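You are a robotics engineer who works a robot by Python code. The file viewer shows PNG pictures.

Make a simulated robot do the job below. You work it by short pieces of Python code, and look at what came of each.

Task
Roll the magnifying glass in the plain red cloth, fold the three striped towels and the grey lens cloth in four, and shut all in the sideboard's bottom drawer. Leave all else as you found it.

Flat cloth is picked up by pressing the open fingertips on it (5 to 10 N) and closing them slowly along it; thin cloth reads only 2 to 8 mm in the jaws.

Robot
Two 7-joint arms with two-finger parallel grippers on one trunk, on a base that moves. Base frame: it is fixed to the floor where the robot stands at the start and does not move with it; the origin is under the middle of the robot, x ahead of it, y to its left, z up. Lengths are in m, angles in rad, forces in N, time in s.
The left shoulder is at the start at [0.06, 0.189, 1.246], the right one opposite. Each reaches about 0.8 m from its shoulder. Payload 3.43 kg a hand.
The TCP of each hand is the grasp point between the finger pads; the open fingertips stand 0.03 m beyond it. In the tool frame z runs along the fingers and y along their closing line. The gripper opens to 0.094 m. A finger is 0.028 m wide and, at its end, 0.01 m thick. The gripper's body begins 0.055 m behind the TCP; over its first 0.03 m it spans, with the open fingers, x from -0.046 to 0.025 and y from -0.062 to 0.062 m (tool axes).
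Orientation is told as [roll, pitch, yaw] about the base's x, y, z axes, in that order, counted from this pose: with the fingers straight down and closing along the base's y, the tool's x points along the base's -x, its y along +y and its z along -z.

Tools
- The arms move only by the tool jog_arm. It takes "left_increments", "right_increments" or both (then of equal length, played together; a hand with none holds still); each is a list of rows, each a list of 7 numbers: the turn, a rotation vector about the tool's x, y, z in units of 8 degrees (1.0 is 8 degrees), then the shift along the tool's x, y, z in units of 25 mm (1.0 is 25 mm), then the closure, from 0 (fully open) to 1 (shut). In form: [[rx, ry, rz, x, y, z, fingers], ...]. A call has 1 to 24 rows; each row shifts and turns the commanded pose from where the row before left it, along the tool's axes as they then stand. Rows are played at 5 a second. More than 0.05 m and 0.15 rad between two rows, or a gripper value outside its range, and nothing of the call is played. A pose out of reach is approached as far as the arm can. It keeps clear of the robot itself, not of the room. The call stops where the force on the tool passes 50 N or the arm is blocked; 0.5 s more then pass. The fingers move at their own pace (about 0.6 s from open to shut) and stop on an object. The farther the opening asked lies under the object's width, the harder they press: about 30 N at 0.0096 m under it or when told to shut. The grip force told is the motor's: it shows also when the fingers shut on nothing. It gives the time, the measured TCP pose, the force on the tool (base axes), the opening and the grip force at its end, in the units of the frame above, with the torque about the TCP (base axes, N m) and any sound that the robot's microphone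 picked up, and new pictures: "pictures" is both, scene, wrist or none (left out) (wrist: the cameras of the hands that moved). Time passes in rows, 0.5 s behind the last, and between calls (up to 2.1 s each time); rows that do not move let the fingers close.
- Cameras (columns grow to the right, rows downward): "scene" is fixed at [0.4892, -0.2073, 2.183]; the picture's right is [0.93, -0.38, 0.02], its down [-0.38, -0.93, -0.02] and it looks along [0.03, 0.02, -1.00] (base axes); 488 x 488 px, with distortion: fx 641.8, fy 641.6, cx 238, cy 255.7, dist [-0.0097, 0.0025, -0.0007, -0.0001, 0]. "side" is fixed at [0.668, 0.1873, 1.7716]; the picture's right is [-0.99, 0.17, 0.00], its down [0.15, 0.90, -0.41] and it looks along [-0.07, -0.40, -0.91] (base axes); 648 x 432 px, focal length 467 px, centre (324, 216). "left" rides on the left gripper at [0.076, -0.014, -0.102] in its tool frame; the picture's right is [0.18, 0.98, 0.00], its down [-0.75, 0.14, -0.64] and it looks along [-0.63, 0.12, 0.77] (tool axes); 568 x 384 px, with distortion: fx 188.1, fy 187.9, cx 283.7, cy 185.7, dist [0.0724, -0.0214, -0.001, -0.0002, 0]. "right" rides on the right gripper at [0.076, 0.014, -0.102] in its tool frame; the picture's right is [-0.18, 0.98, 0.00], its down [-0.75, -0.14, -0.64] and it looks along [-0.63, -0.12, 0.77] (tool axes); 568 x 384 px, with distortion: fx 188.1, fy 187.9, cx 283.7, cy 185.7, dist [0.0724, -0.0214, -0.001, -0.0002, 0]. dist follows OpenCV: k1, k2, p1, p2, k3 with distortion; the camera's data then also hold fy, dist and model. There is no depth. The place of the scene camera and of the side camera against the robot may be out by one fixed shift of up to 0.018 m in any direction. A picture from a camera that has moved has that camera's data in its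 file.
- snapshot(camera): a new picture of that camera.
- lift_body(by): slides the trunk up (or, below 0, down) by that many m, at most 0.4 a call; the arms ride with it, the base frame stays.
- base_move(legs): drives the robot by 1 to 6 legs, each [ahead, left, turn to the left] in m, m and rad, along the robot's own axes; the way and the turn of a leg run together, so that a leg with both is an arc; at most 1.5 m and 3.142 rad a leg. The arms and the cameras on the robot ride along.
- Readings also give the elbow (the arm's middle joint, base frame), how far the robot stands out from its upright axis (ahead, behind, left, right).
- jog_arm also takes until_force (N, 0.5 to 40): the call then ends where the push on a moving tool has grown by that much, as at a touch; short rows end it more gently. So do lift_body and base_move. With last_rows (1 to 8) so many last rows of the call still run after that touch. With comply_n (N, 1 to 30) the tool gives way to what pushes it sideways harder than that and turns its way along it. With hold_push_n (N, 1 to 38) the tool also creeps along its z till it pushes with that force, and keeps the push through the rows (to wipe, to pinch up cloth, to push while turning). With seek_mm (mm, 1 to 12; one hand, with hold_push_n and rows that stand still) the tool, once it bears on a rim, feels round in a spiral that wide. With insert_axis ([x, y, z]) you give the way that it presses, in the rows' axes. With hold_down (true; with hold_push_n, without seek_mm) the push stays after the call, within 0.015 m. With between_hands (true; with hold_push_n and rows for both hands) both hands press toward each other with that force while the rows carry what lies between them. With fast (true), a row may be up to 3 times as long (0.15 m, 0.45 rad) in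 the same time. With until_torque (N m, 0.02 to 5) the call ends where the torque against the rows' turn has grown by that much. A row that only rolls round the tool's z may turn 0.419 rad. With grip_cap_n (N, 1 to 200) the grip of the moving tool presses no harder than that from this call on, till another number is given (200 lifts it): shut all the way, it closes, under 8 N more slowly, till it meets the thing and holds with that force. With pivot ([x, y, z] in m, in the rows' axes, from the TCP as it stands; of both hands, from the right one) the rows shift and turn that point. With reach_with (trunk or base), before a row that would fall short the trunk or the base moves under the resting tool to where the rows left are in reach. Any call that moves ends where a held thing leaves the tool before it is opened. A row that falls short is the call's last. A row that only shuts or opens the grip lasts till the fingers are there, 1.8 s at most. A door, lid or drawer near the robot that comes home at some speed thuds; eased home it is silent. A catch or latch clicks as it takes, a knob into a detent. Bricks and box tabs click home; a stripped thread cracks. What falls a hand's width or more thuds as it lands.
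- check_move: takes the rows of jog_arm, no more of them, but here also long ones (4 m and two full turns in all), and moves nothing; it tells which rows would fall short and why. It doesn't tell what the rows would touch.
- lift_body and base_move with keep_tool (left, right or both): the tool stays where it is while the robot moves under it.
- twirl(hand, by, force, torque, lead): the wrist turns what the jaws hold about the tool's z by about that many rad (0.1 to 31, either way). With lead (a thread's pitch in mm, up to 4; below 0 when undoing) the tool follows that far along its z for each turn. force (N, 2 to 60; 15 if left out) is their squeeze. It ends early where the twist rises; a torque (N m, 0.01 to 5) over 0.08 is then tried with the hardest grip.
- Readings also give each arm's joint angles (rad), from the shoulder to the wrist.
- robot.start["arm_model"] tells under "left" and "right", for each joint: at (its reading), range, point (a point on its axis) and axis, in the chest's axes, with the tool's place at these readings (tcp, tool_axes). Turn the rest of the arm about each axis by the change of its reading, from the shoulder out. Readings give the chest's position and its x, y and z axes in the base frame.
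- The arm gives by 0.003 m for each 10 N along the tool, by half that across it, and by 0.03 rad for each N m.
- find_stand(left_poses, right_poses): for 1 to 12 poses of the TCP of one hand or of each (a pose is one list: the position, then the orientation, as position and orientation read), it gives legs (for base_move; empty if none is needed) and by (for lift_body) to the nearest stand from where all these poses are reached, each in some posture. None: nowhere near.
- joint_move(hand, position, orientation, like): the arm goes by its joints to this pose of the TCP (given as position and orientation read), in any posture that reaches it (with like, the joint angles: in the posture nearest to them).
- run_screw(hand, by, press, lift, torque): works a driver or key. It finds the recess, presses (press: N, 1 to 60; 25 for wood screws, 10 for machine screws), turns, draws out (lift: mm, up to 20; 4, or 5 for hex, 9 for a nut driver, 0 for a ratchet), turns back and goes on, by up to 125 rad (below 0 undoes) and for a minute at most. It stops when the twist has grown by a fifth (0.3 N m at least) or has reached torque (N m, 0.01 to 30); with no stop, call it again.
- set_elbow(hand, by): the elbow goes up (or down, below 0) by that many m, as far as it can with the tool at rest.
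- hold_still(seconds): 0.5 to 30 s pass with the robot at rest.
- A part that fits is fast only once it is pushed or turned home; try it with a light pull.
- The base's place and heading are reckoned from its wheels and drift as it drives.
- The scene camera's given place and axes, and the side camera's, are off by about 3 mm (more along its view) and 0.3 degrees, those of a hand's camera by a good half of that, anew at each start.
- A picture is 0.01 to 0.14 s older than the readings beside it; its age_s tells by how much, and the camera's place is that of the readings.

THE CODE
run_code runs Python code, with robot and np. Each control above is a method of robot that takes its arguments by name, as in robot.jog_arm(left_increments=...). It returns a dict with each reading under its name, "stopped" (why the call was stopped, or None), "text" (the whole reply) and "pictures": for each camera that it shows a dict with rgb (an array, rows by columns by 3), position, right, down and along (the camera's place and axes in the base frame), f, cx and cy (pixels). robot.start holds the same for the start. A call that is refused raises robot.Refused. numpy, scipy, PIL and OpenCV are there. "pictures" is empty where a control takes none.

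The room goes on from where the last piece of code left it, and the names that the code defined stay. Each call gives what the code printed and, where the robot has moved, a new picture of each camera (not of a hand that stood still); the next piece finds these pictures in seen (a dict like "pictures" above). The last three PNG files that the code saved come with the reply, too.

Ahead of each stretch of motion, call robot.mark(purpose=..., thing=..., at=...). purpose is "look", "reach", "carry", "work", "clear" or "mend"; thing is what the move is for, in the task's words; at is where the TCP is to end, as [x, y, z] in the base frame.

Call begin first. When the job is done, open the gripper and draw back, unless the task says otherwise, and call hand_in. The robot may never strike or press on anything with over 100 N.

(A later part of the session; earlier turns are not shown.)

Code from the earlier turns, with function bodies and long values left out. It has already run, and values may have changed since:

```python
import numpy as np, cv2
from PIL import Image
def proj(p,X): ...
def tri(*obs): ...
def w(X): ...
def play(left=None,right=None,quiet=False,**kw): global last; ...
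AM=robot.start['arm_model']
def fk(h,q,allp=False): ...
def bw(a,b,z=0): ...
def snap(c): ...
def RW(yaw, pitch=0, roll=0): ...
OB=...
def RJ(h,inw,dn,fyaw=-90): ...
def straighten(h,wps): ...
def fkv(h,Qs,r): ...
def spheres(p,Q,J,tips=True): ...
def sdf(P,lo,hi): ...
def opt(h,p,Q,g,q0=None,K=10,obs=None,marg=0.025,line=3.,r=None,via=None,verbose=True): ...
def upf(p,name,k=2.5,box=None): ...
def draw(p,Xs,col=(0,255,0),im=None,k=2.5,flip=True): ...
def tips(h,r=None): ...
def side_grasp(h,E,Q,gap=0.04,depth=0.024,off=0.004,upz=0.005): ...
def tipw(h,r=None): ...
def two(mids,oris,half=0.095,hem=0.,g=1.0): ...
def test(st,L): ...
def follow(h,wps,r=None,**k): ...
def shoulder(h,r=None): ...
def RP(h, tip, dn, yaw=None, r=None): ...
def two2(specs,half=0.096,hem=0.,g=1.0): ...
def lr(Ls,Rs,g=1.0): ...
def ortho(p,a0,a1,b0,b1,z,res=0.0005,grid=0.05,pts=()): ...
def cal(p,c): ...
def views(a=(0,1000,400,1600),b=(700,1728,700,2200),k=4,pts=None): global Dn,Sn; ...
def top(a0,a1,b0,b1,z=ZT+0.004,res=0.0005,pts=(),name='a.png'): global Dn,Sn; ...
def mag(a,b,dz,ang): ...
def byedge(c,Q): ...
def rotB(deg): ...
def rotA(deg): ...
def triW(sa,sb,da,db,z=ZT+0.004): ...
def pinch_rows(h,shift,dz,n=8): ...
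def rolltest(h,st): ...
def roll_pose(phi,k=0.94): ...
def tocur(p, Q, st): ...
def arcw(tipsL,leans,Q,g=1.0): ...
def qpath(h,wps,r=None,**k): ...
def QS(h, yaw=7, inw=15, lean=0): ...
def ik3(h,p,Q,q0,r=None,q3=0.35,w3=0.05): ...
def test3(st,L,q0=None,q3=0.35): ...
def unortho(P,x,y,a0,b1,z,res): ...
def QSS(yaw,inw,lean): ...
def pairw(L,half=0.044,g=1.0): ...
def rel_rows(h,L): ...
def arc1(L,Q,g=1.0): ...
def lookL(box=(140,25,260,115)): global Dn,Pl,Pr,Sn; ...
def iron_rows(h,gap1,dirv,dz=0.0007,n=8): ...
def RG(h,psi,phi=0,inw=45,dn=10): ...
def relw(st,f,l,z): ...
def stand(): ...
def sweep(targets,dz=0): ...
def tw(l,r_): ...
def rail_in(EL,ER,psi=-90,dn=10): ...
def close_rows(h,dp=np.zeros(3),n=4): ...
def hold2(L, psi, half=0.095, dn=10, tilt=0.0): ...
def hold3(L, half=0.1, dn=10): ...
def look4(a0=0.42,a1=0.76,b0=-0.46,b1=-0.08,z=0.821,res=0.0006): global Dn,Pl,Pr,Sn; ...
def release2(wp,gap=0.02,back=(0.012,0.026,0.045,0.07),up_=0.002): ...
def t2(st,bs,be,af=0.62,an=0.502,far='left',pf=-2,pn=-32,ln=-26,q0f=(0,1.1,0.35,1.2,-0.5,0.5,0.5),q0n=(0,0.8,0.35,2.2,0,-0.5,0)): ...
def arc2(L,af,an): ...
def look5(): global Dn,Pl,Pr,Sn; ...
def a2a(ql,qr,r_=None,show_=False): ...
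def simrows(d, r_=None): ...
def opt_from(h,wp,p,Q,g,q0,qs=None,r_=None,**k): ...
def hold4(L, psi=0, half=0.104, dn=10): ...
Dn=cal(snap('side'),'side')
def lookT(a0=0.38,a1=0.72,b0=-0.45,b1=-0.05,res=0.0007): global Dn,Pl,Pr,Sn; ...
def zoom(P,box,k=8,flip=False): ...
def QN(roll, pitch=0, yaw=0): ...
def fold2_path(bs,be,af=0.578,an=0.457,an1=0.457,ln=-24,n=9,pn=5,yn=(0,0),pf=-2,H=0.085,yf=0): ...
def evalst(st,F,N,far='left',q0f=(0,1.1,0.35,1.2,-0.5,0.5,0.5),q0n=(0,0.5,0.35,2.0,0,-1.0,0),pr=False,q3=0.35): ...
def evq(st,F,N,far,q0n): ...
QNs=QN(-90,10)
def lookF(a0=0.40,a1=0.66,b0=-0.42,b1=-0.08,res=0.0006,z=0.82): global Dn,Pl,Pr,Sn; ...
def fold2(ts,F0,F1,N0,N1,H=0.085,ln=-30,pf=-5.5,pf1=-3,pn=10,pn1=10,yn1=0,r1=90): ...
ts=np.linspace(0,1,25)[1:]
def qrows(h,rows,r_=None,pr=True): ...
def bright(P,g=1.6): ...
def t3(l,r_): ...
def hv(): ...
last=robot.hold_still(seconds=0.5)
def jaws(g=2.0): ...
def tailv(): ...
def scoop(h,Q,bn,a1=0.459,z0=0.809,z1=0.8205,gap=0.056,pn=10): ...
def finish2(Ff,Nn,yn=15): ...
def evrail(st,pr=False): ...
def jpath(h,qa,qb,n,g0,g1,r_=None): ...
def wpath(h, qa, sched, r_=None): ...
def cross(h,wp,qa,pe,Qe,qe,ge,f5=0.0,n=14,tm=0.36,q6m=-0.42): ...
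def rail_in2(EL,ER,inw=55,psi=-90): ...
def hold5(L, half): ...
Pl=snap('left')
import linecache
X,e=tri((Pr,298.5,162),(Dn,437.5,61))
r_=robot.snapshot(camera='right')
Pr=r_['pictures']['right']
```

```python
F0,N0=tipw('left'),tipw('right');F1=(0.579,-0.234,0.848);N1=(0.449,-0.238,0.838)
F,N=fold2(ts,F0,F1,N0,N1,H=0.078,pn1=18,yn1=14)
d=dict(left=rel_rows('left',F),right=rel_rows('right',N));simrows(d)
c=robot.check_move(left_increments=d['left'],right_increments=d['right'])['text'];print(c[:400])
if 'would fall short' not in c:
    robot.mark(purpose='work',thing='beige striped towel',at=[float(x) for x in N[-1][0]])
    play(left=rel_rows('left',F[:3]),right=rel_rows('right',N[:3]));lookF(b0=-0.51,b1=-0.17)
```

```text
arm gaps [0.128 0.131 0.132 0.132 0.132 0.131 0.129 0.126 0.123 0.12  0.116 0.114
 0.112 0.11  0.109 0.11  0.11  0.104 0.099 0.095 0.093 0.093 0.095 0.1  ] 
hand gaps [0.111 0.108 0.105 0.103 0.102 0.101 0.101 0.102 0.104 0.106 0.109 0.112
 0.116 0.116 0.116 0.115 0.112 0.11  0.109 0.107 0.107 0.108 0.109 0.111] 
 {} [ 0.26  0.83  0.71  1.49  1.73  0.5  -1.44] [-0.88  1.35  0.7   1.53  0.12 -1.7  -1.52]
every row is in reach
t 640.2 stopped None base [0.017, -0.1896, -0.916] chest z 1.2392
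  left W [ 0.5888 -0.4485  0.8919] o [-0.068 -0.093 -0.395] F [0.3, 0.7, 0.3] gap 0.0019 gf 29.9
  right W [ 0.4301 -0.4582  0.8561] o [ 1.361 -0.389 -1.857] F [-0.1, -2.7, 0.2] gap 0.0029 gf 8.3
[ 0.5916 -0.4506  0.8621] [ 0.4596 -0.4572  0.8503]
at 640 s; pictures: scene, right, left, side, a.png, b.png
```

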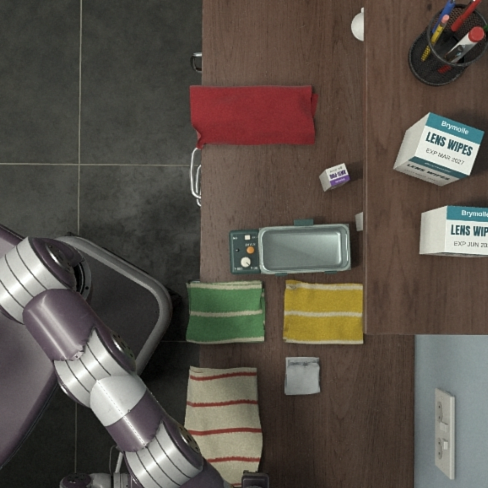

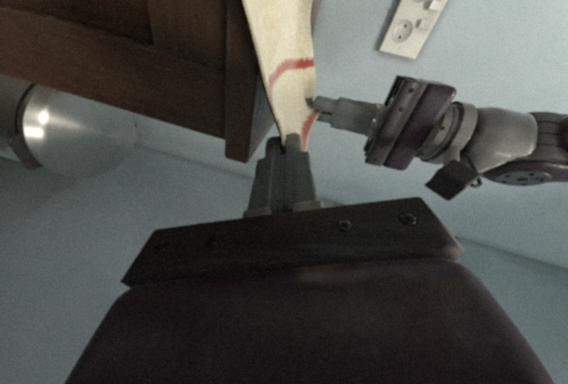

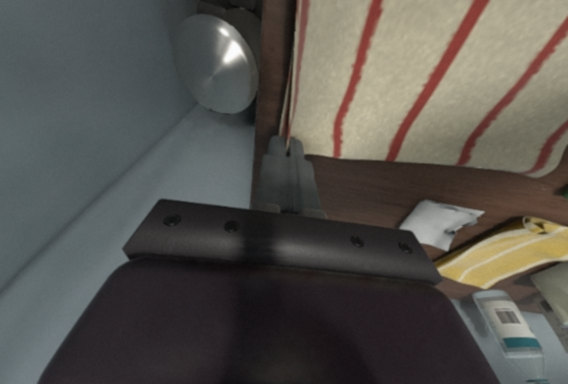

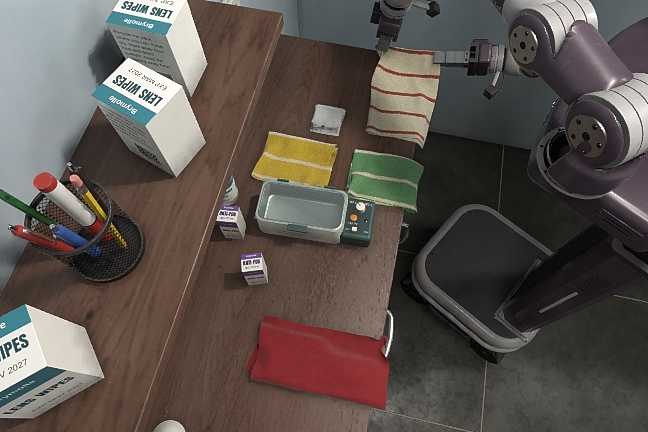

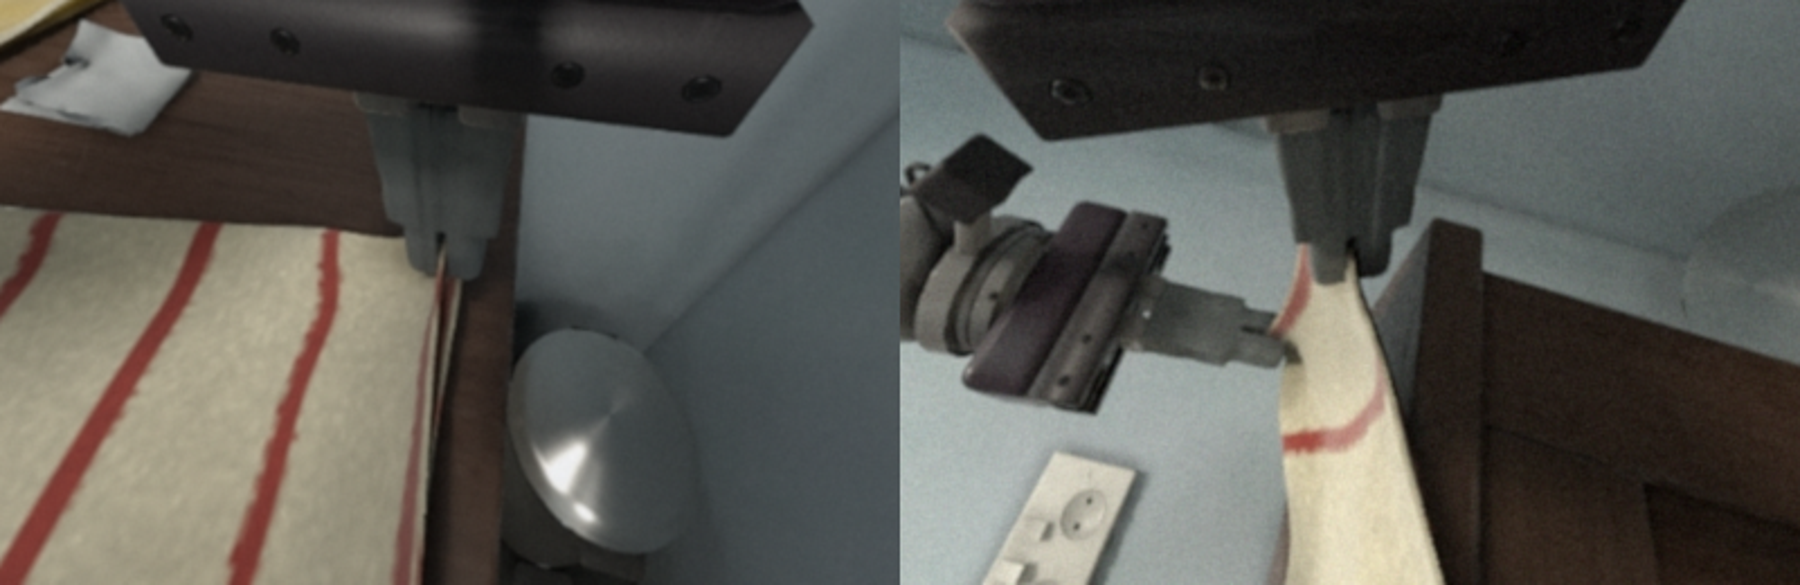

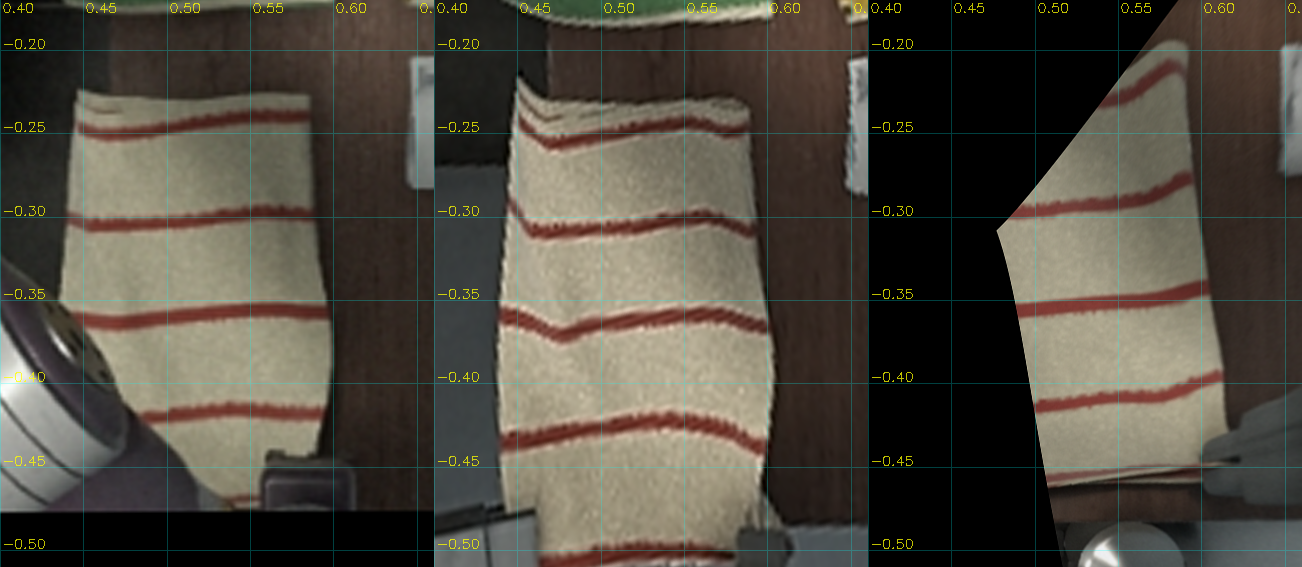

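```python
play(left=rel_rows('left',F[3:22]),right=rel_rows('right',N[3:22]));lookF(b0=-0.46,b1=-0.14)
```

```text
t 645.2 stopped None base [0.017, -0.1896, -0.916] chest z 1.2382
  left W [ 0.5778 -0.224   0.89  ] o [-0.482 -0.052 -0.37 ] F [0.5, 0.3, 0.6] gap 0.0019 gf 29.8
  right W [ 0.4213 -0.2486  0.8673] o [-1.259 -0.25   1.314] F [-0.4, -2.4, 0.3] gap 0.0029 gf 8.3
[ 0.5795 -0.2379  0.8635] [ 0.4492 -0.2424  0.8584]
at 645 s; pictures: scene, right, left, side, a.png, b.png
```

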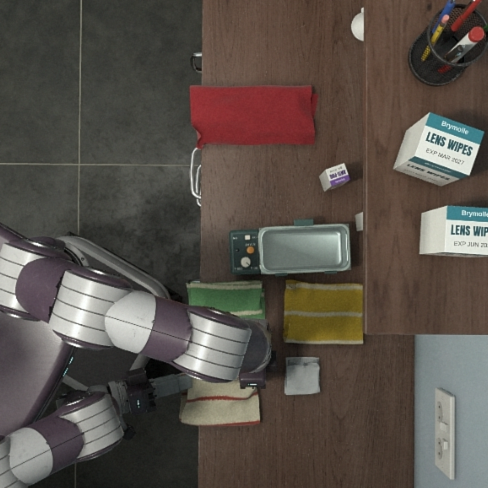

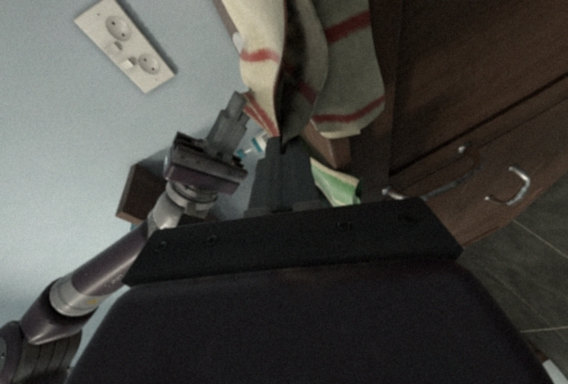

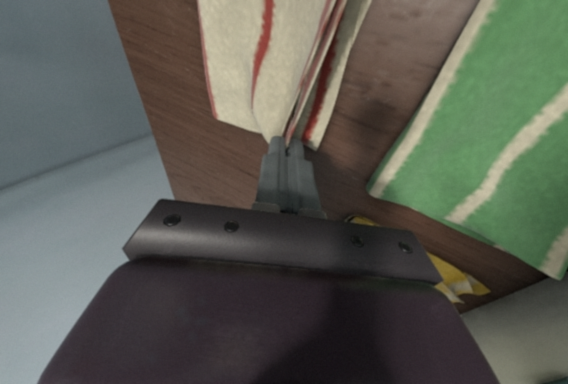

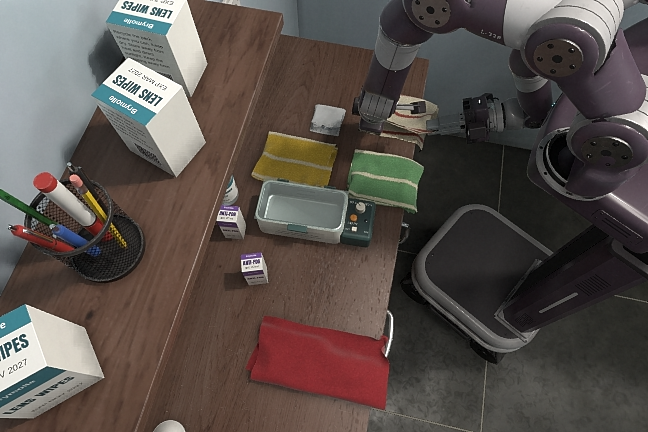

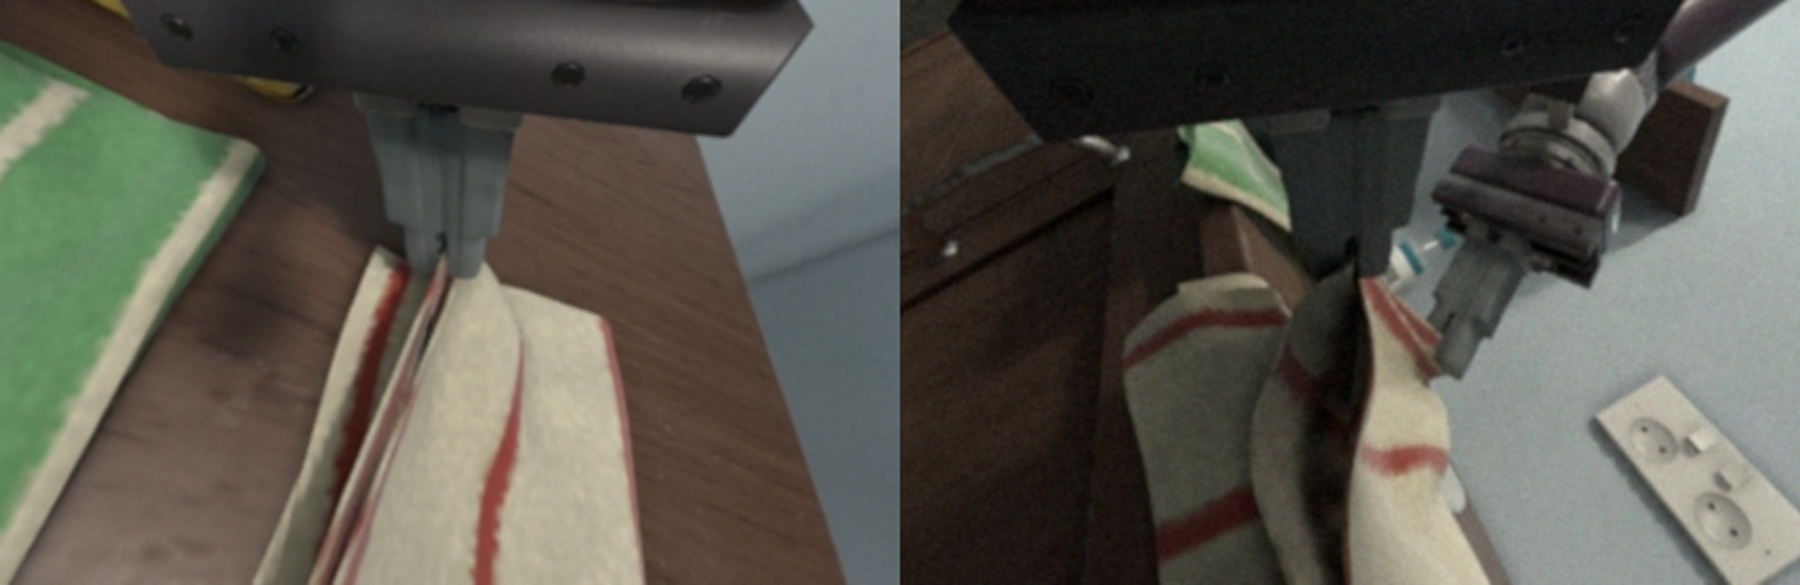

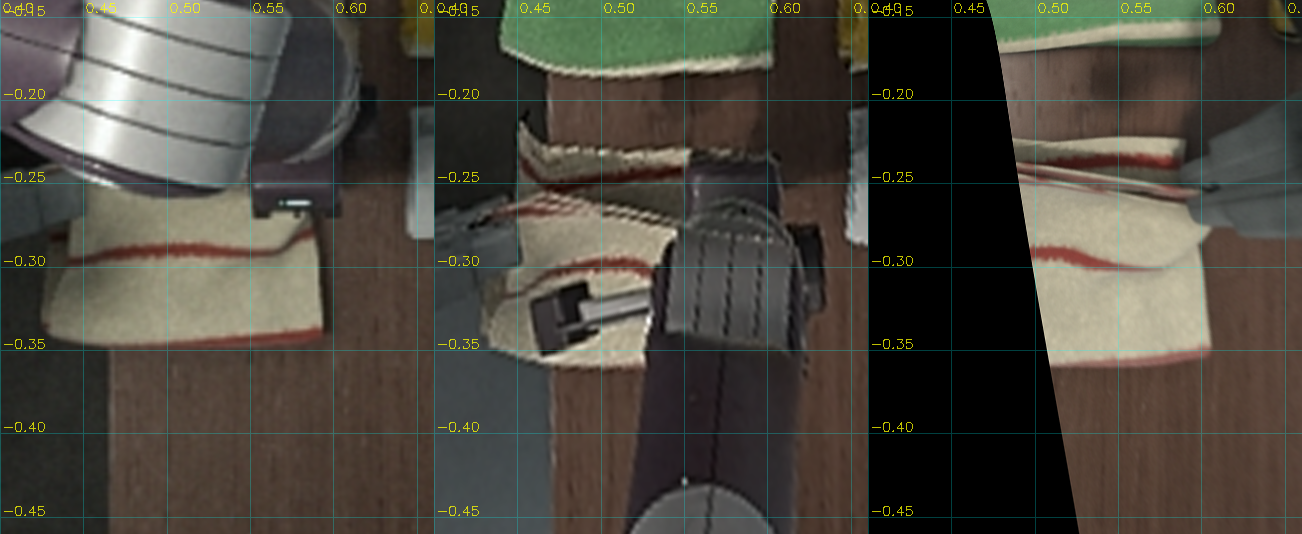

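```python
d,Rf,Rn,ok=finish2((0.578,-0.234,0.843),(0.450,-0.239,0.837))
if ok:
    play(**d)
    robot.mark(purpose='clear',thing='beige striped towel',at=[float(x) for x in Rn[-1][0]])
    play(left=rel_rows('left',Rf),right=rel_rows('right',Rn));lookF(b0=-0.46,b1=-0.14)
```

```text
arm gaps [0.095 0.099 0.103 0.106 0.106 0.106 0.107 0.131 0.154 0.183] 
hand gaps [0.108 0.108 0.109 0.11  0.111 0.111 0.125 0.146 0.167 0.192] 
 {} [ 0.37  0.79  0.57  1.71  1.69  0.56 -1.51] [-0.5   1.3   0.79  1.64 -0.43 -1.76 -1.64]
every row is in reach
t 646.6 stopped None base [0.017, -0.1896, -0.916] chest z 1.2382
  left W [ 0.5765 -0.2171  0.8685] o [-0.576 -0.042 -0.368] F [-0.1, 0.9, 1.2] gap 0.0019 gf 30.0
  right W [ 0.4222 -0.2462  0.8463] o [-1.255 -0.002  1.438] F [0.0, -2.4, 0.3] gap 0.0029 gf 8.8
t 648.3 stopped None base [0.017, -0.1896, -0.916] chest z 1.2382
  left W [ 0.574  -0.1908  0.9125] o [-0.576 -0.042 -0.368] F [1.1, 0.3, 0.6] gap 0.018 gf 0.0
  right W [ 0.3778 -0.2802  0.8584] o [-1.213 -0.161  1.548] F [-0.7, -2.0, 0.1] gap 0.0221 gf 0.0
[ 0.5756 -0.2072  0.8874] [ 0.4034 -0.2684  0.848 ]
at 648 s; pictures: scene, right, left, side, a.png, b.png
```

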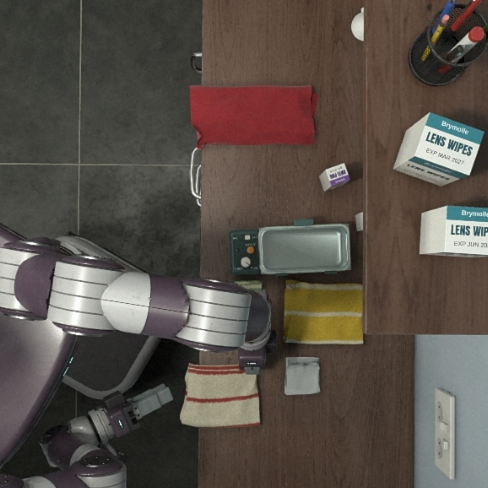

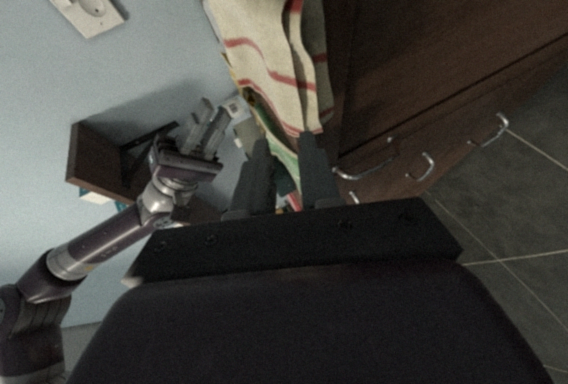

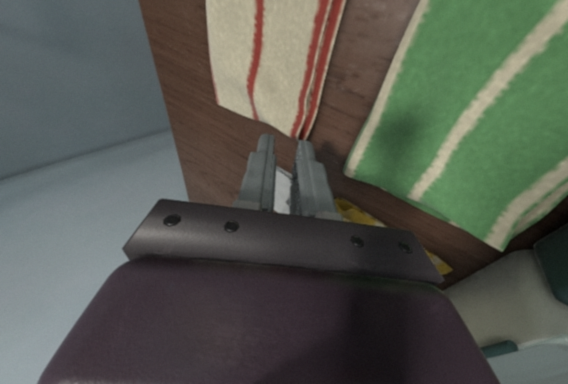

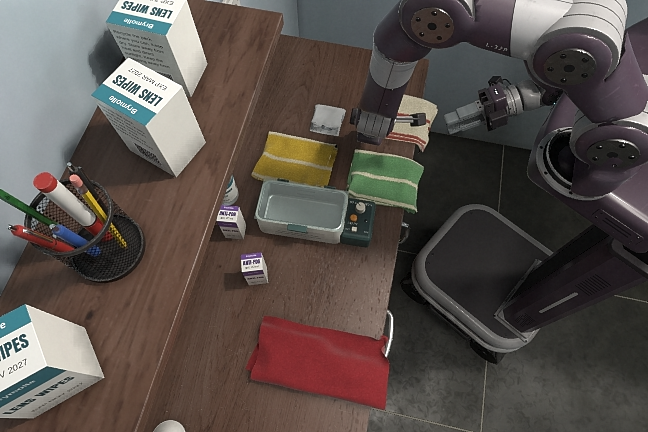

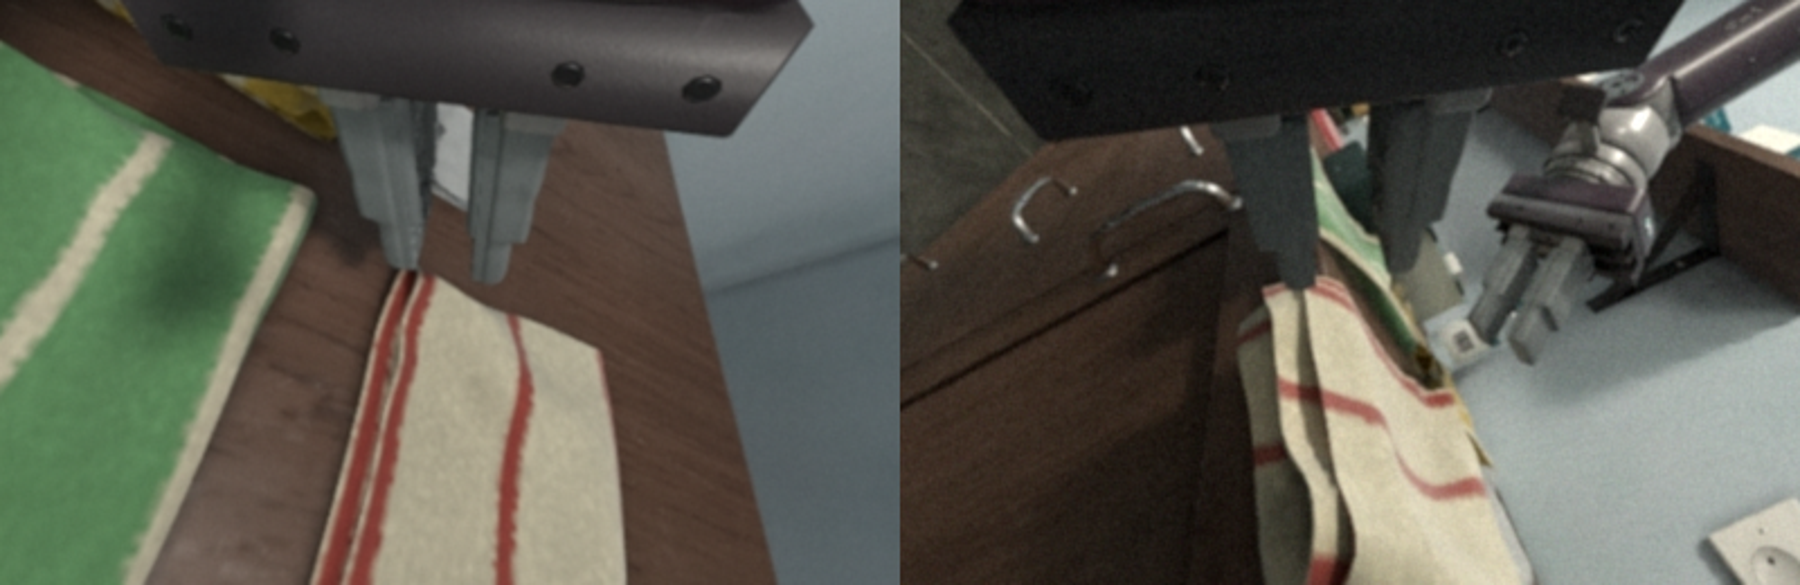

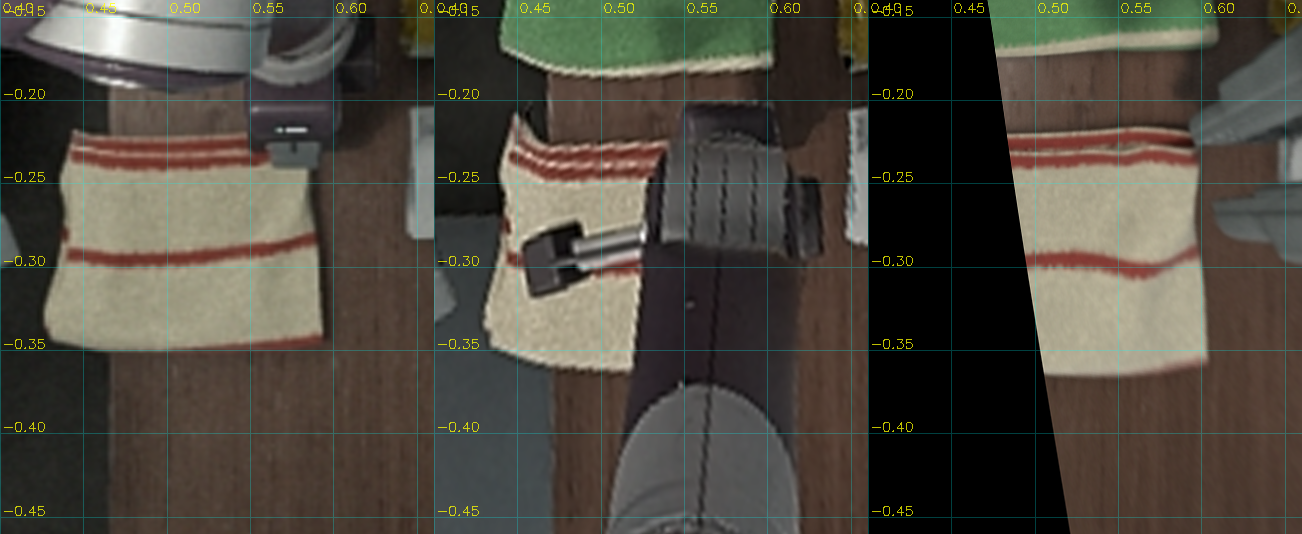

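```python
import re
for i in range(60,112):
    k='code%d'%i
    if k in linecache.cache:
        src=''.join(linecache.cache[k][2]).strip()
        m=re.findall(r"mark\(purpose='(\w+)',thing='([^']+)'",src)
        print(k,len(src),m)
top(0.40,0.76,0.17,0.43,z=0.83,res=0.0004)
```

```text
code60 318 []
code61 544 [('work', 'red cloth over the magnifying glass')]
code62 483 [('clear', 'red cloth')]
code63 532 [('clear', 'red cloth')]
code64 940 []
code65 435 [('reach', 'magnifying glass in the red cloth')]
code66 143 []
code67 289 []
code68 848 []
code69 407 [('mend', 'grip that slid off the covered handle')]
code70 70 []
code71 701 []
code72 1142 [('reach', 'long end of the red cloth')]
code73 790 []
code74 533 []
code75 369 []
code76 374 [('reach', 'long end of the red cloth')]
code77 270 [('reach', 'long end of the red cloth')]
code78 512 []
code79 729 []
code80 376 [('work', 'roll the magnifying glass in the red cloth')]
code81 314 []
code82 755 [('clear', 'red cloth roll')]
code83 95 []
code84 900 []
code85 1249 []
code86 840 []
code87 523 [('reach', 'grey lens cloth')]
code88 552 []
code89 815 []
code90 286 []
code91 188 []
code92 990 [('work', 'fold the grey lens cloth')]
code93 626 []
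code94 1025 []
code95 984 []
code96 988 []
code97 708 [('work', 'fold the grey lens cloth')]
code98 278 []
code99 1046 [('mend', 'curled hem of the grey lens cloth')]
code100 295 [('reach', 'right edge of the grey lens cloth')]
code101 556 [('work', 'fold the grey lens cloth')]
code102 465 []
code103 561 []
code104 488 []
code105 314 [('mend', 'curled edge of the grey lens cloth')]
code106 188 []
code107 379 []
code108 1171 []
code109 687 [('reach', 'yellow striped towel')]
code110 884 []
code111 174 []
at 648 s; pictures: a.png
```

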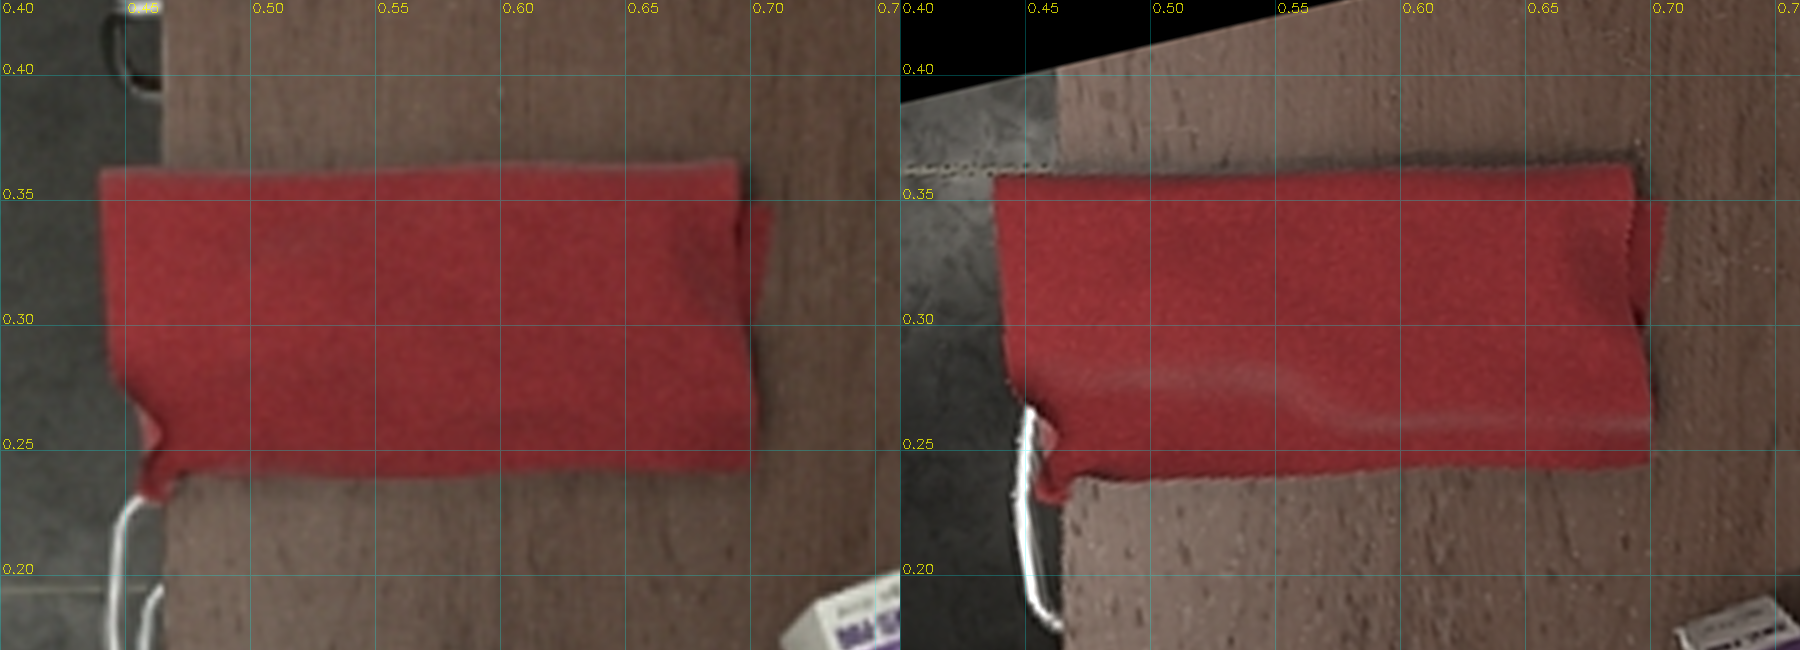

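```python
Sn,Dn=cal(snap('scene'),'scene'),cal(snap('side'),'side')
Image.fromarray(np.hstack([ortho(bright(P,1.5),-0.8,0.6,-0.9,1.1,0.0,0.002,grid=0.2) for P in(Sn,Dn)])).save('a.png')
st0=robot.start['pictures'];print(list(st0))
Image.fromarray(np.vstack([np.hstack([bright(st0[h],1.3)['rgb'][::-1,::-1] for h in('left','right')])])).resize((1988,672)).save('b.png')
Image.fromarray(np.hstack([ortho(bright(st0[c],1.5),-0.8,0.6,-0.9,1.1,0.0,0.003,grid=0.2) for c in('scene','side','left','right')])).save('c.png')
print(np.array(AM['left']['range']).T, [np.round(x,3) for x in fk('left',np.zeros(7),True)[2]], fk('left',np.zeros(7))[0])
```

```text
['scene', 'right', 'left', 'side']
[[-2.2515 -0.3142 -0.4538  0.0349 -2.8623 -2.0071 -3.002 ]
 [ 2.2515  2.7053  1.6581  2.5656  2.8623  0.9599  3.002 ]] [array([ 0.058,  0.19 , -0.1  ]), array([0.058, 0.19 , 0.   ]), array([0.058, 0.19 , 0.159]), array([0.092, 0.19 , 0.318]), array([0.058, 0.19 , 0.404]), array([0.057, 0.191, 0.588]), array([0.057, 0.191, 0.658])] [0.0569 0.1909 0.7933]
at 648 s; pictures: a.png, b.png, c.png
```

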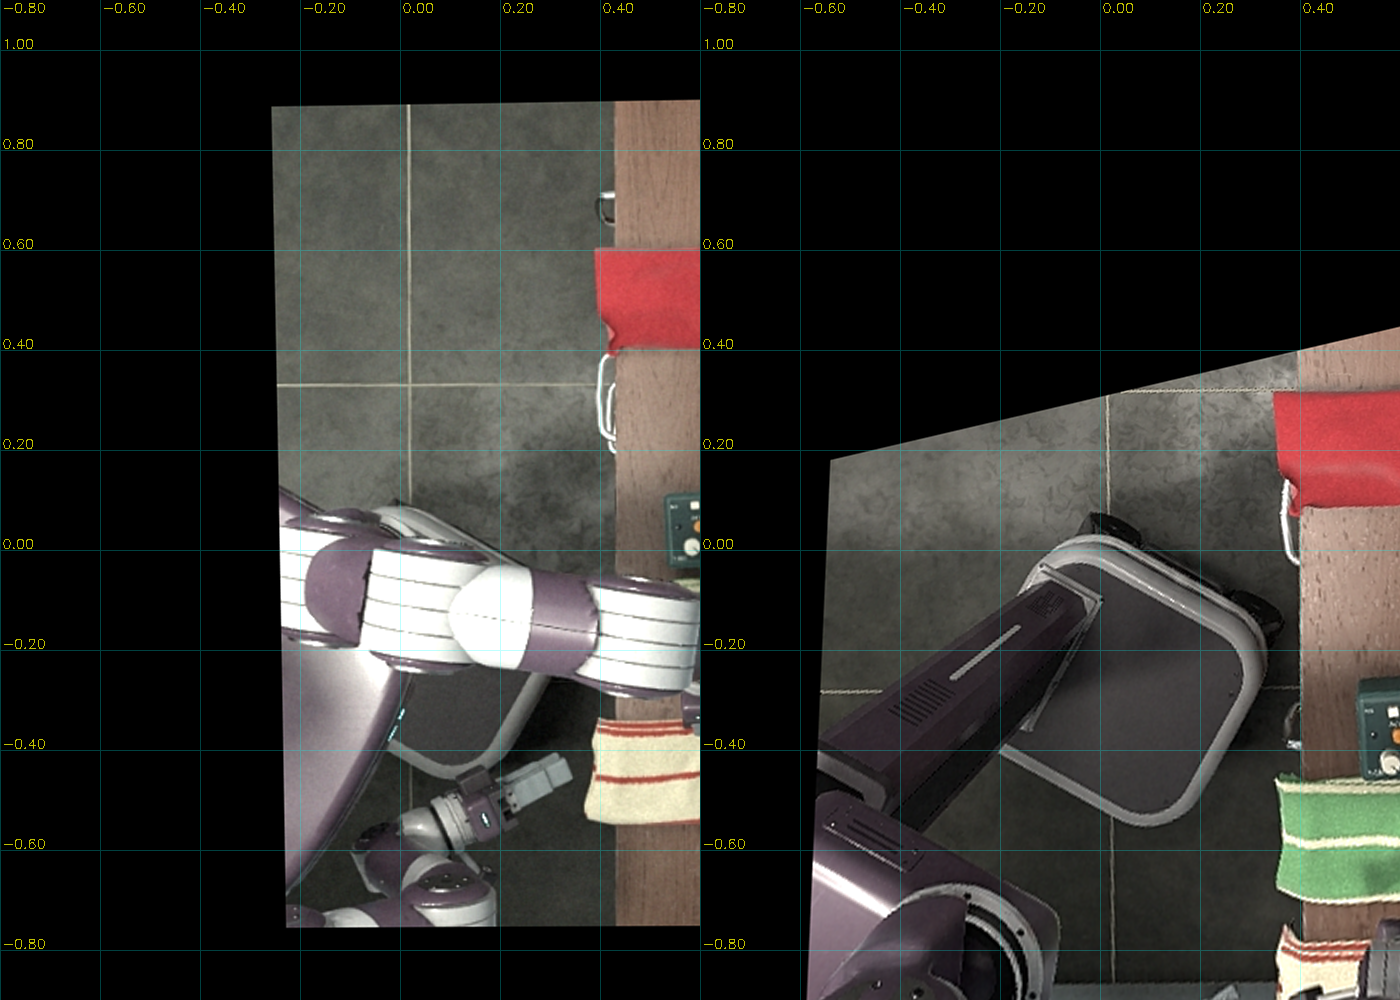

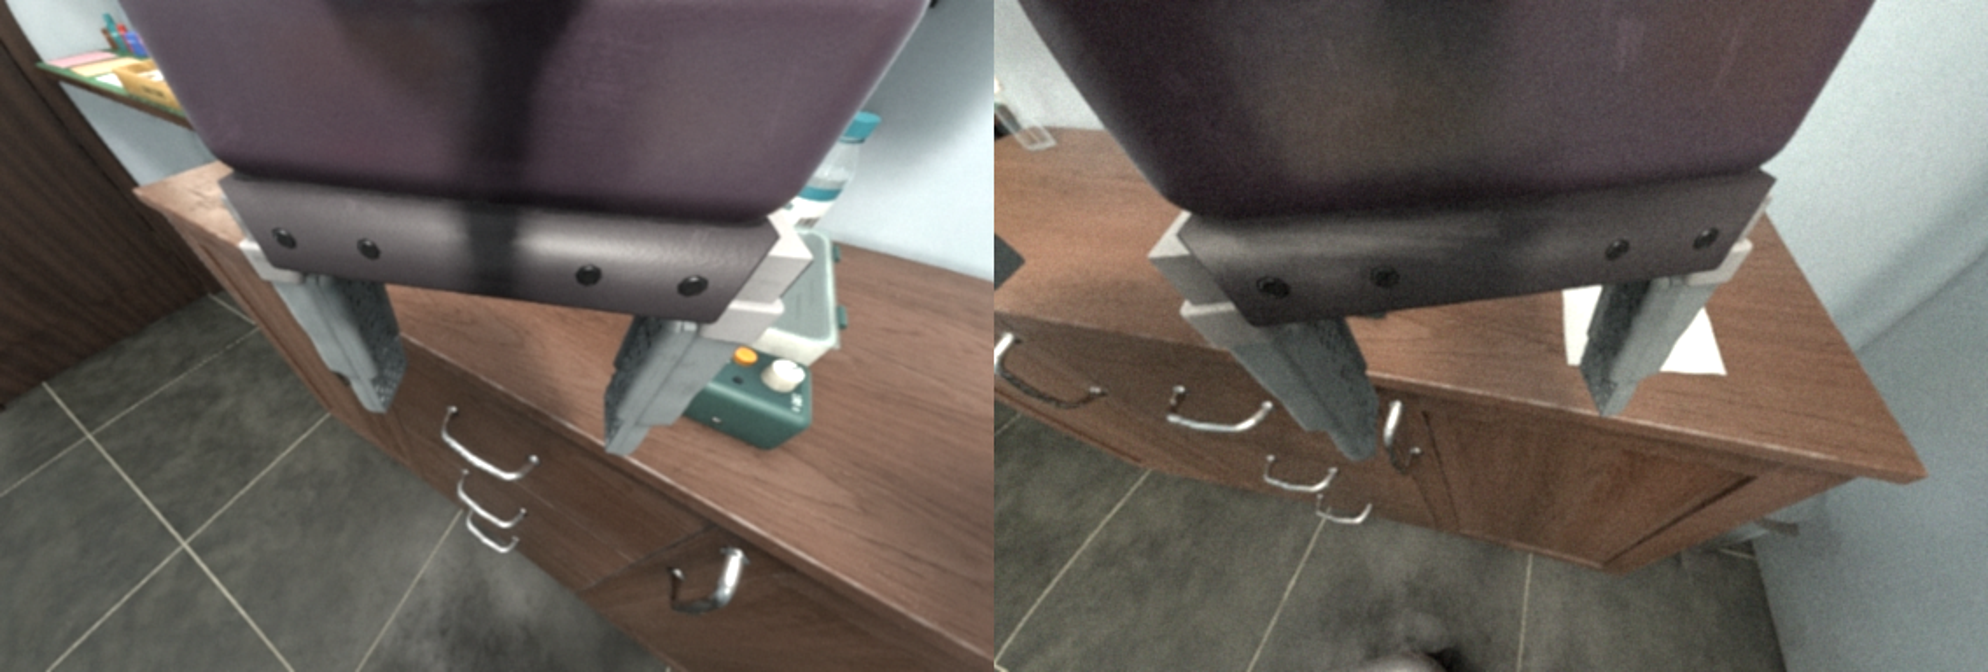

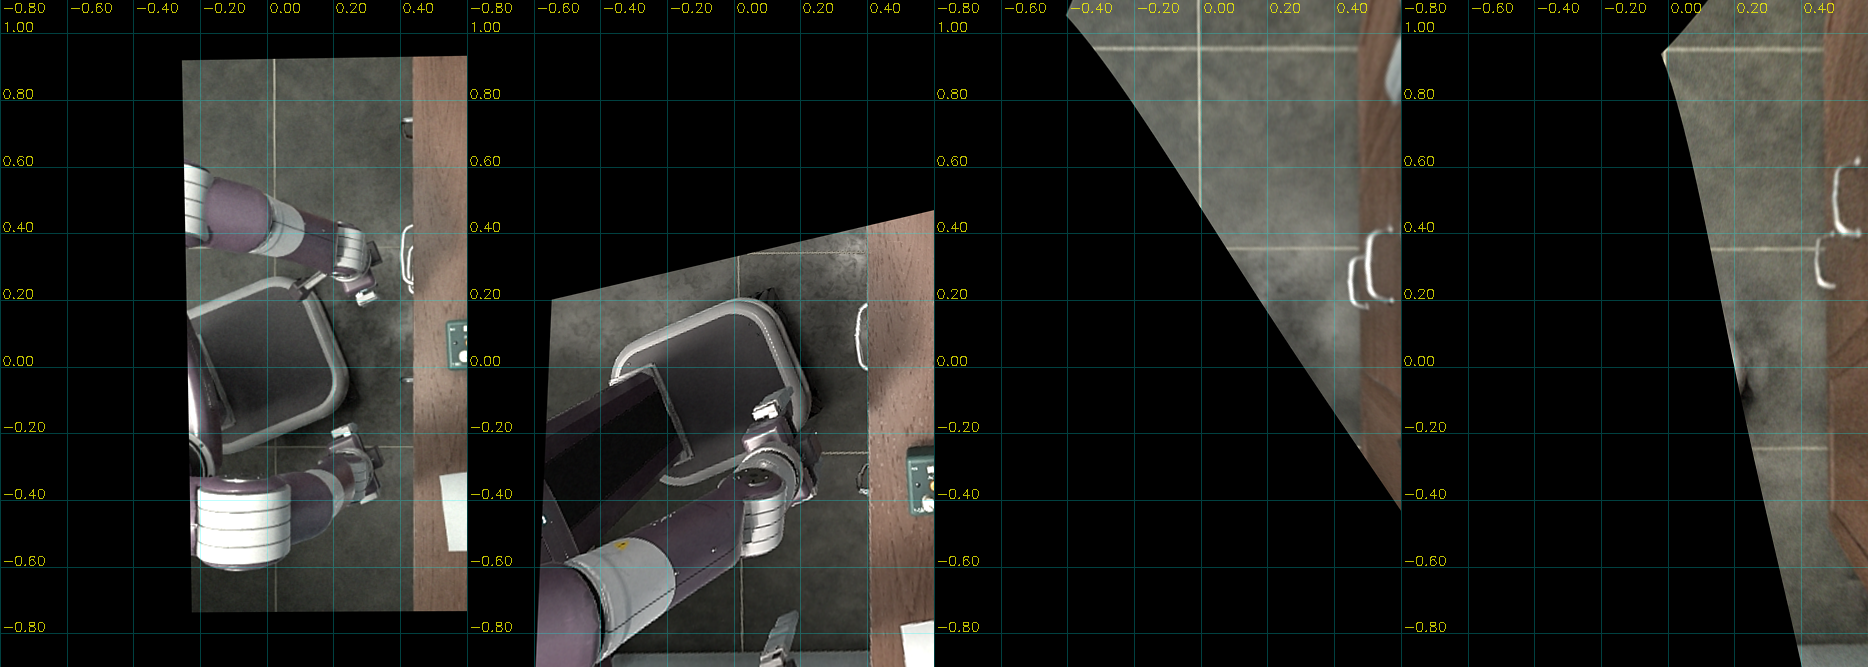

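```python
def QP(pitch,yaw=0,roll=90): return rotB(pitch)@QN(roll,0,yaw)
print(w(QP(35,-20)[:,2]).round(2),w(QP(35,-20)[:,0]).round(2),w(QP(35,-20)[:,1]).round(2))
qr0=np.array(last['right_joint angles']);ql0=np.array(last['left_joint angles'])
OB['dh']=([0.425,0.40,0.5],[0.47,0.46,0.75])
for a_ in(0.10,):
  for hd in(-90,-80):
    for cz in(0.52,0.6):
        test3((a_,0.71,hd,cz),[('right',(0.39,0.24,0.225),QP(35,-22)),('right',(0.447,0.212,0.187),QP(35,-22)),('right',(0.30,0.212,0.187),QP(35,-22)),('right',(0.14,0.212,0.187),QP(35,-22))],q0=qr0,q3=0.5)
    for cz in(1.1,1.2):
        test3((a_,0.71,hd,cz),[('right',(0.40,0.31,0.81),QP(10,-10)),('right',(0.46,0.31,0.82),QP(10,-10)),('right',(0.46,0.31,0.86),QP(40,-10))],q0=qr0,q3=0.5)
        test3((a_,0.71,hd,cz),[('left',(0.69,0.31,0.82),RW(0,0)),('left',(0.69,0.31,0.88),RW(0,0))],q0=(0.5,1.2,0.2,1.0,0,0.6,-0.7))
```

```text
[ 0.77 -0.34 -0.54] [-0.28 -0.94  0.2 ] [-0.57  0.   -0.82]
(0.1, 0.71, -90, 0.52)
   right [0.39  0.24  0.225] [-0.75  1.01  0.5   1.2  -0.55 -0.62 -1.56] 0.0 0.0 {}
   right [0.447 0.212 0.187] [-0.79  1.29  0.5   0.66 -0.77 -0.39 -1.27] 0.0 0.0 {'sb': 0.042}
   right [0.3   0.212 0.187] [-0.54  1.07  0.5   1.27 -0.72 -0.78 -1.6 ] 0.0 0.0 {}
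   right [0.14  0.212 0.187] [-0.14  1.02  0.5   1.53 -1.03 -0.96 -1.73] 0.0 0.0 {}
(0.1, 0.71, -90, 0.6)
   right [0.39  0.24  0.225] [-0.75  1.27  0.5   0.97 -0.54 -0.64 -1.58] 0.0 0.0 {}
   right [0.447 0.212 0.187] [-0.79  1.75  0.42  0.09 -1.24 -0.29 -0.78] 0.0 0.0 {'sb': 0.042}
   right [0.3   0.212 0.187] [-0.54  1.34  0.5   1.01 -0.72 -0.78 -1.6 ] 0.0 0.0 {}
   right [0.14  0.212 0.187] [-0.14  1.28  0.5   1.29 -1.01 -0.97 -1.75] 0.0 0.0 {}
(0.1, 0.71, -90, 1.1)
   right [0.4  0.31 0.81] [-0.71  1.19  0.5   1.21 -0.72 -1.22 -1.44] 0.0 0.0 {}
   right [0.46 0.31 0.82] [-0.82  1.23  0.5   1.01 -0.66 -1.07 -1.35] 0.0 0.0 {}
   right [0.46 0.31 0.86] [-0.89  0.87  0.5   1.11 -1.13 -0.39 -0.91] 0.0 0.0 {}
(0.1, 0.71, -90, 1.1)
   left [0.69 0.31 0.82] [ 0.86  0.97  0.35  0.93 -0.    0.9   0.71] 0.0 0.0 {'box': 0.038}
   left [0.69 0.31 0.88] [ 0.86  1.   -0.01  1.21 -0.    0.94  0.71] 0.001 0.01 {'shelf': 0.055}
(0.1, 0.71, -90, 1.2)
   right [0.4  0.31 0.81] [-0.71  1.56  0.5   0.78 -0.74 -1.17 -1.39] 0.0 0.0 {}
   right [0.46 0.31 0.82] [-0.82  1.63  0.5   0.49 -0.7  -0.98 -1.27] 0.0 0.0 {}
   right [0.46 0.31 0.86] [-0.89  1.16  0.5   0.91 -0.96 -0.43 -1.1 ] 0.0 0.0 {}
(0.1, 0.71, -90, 1.2)
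   left [0.69 0.31 0.82] [ 0.86  1.23  0.35  0.77 -0.    0.8   0.71] 0.0 0.0 {'box': 0.038}
   left [0.69 0.31 0.88] [ 0.86  1.06  0.35  0.89 -0.    0.84  0.71] 0.0 0.0 {'shelf': 0.048}
(0.1, 0.71, -80, 0.52)
   right [0.39  0.24  0.225] [-0.6   0.96  0.5   1.37 -0.44 -0.72 -1.67] 0.0 0.0 {}
   right [0.447 0.212 0.187] [-0.65  1.19  0.5   0.92 -0.52 -0.51 -1.52] 0.0 0.0 {'sb': 0.042}
   right [0.3   0.212 0.187] [-0.38  1.03  0.5   1.44 -0.63 -0.87 -1.71] 0.0 0.0 {}
   right [0.14  0.212 0.187] [ 0.06  1.    0.5   1.67 -0.99 -1.02 -1.85] 0.0 0.0 {}
(0.1, 0.71, -80, 0.6)
   right [0.39  0.24  0.225] [-0.6   1.21  0.5   1.15 -0.42 -0.75 -1.69] 0.0 0.0 {}
   right [0.447 0.212 0.187] [-0.65  1.49  0.5   0.56 -0.58 -0.46 -1.46] 0.0 0.0 {'sb': 0.042}
   right [0.3   0.212 0.187] [-0.38  1.3   0.5   1.19 -0.62 -0.88 -1.72] 0.0 0.0 {}
   right [0.14  0.212 0.187] [ 0.06  1.27  0.5   1.42 -0.97 -1.04 -1.87] 0.0 0.0 {}
(0.1, 0.71, -80, 1.1)
   right [0.4  0.31 0.81] [-0.57  1.16  0.5   1.37 -0.67 -1.31 -1.53] 0.0 0.0 {}
   right [0.46 0.31 0.82] [-0.68  1.18  0.5   1.19 -0.59 -1.17 -1.45] 0.0 0.0 {}
   right [0.46 0.31 0.86] [-0.75  0.8   0.5   1.29 -0.86 -0.43 -1.17] 0.0 0.0 {}
(0.1, 0.71, -80, 1.1)
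   left [0.69 0.31 0.82] [ 0.63  1.11  0.15  0.94 -0.    0.94  0.76] 0.0 0.0 {'box': 0.038}
   left [0.69 0.31 0.88] [ 0.63  1.11 -0.17  1.23 -0.    0.94  0.76] 0.003 0.03 {}
(0.1, 0.71, -80, 1.2)
   right [0.4  0.31 0.81] [-0.57  1.51  0.5   0.97 -0.67 -1.27 -1.5 ] 0.0 0.0 {}
   right [0.46 0.31 0.82] [-0.68  1.54  0.5   0.76 -0.6  -1.11 -1.41] 0.0 0.0 {}
   right [0.46 0.31 0.86] [-0.75  1.09  0.5   1.11 -0.72 -0.5  -1.34] 0.0 0.0 {}
(0.1, 0.71, -80, 1.2)
   left [0.69 0.31 0.82] [ 0.63  1.31  0.35  0.57 -0.    0.91  0.76] 0.0 0.0 {'box': 0.038}
   left [0.69 0.31 0.88] [ 0.63  1.13  0.35  0.72 -0.    0.94  0.76] 0.0 0.0 {'shelf': 0.053}
at 648 s; pictures: none, as the robot has not moved
```

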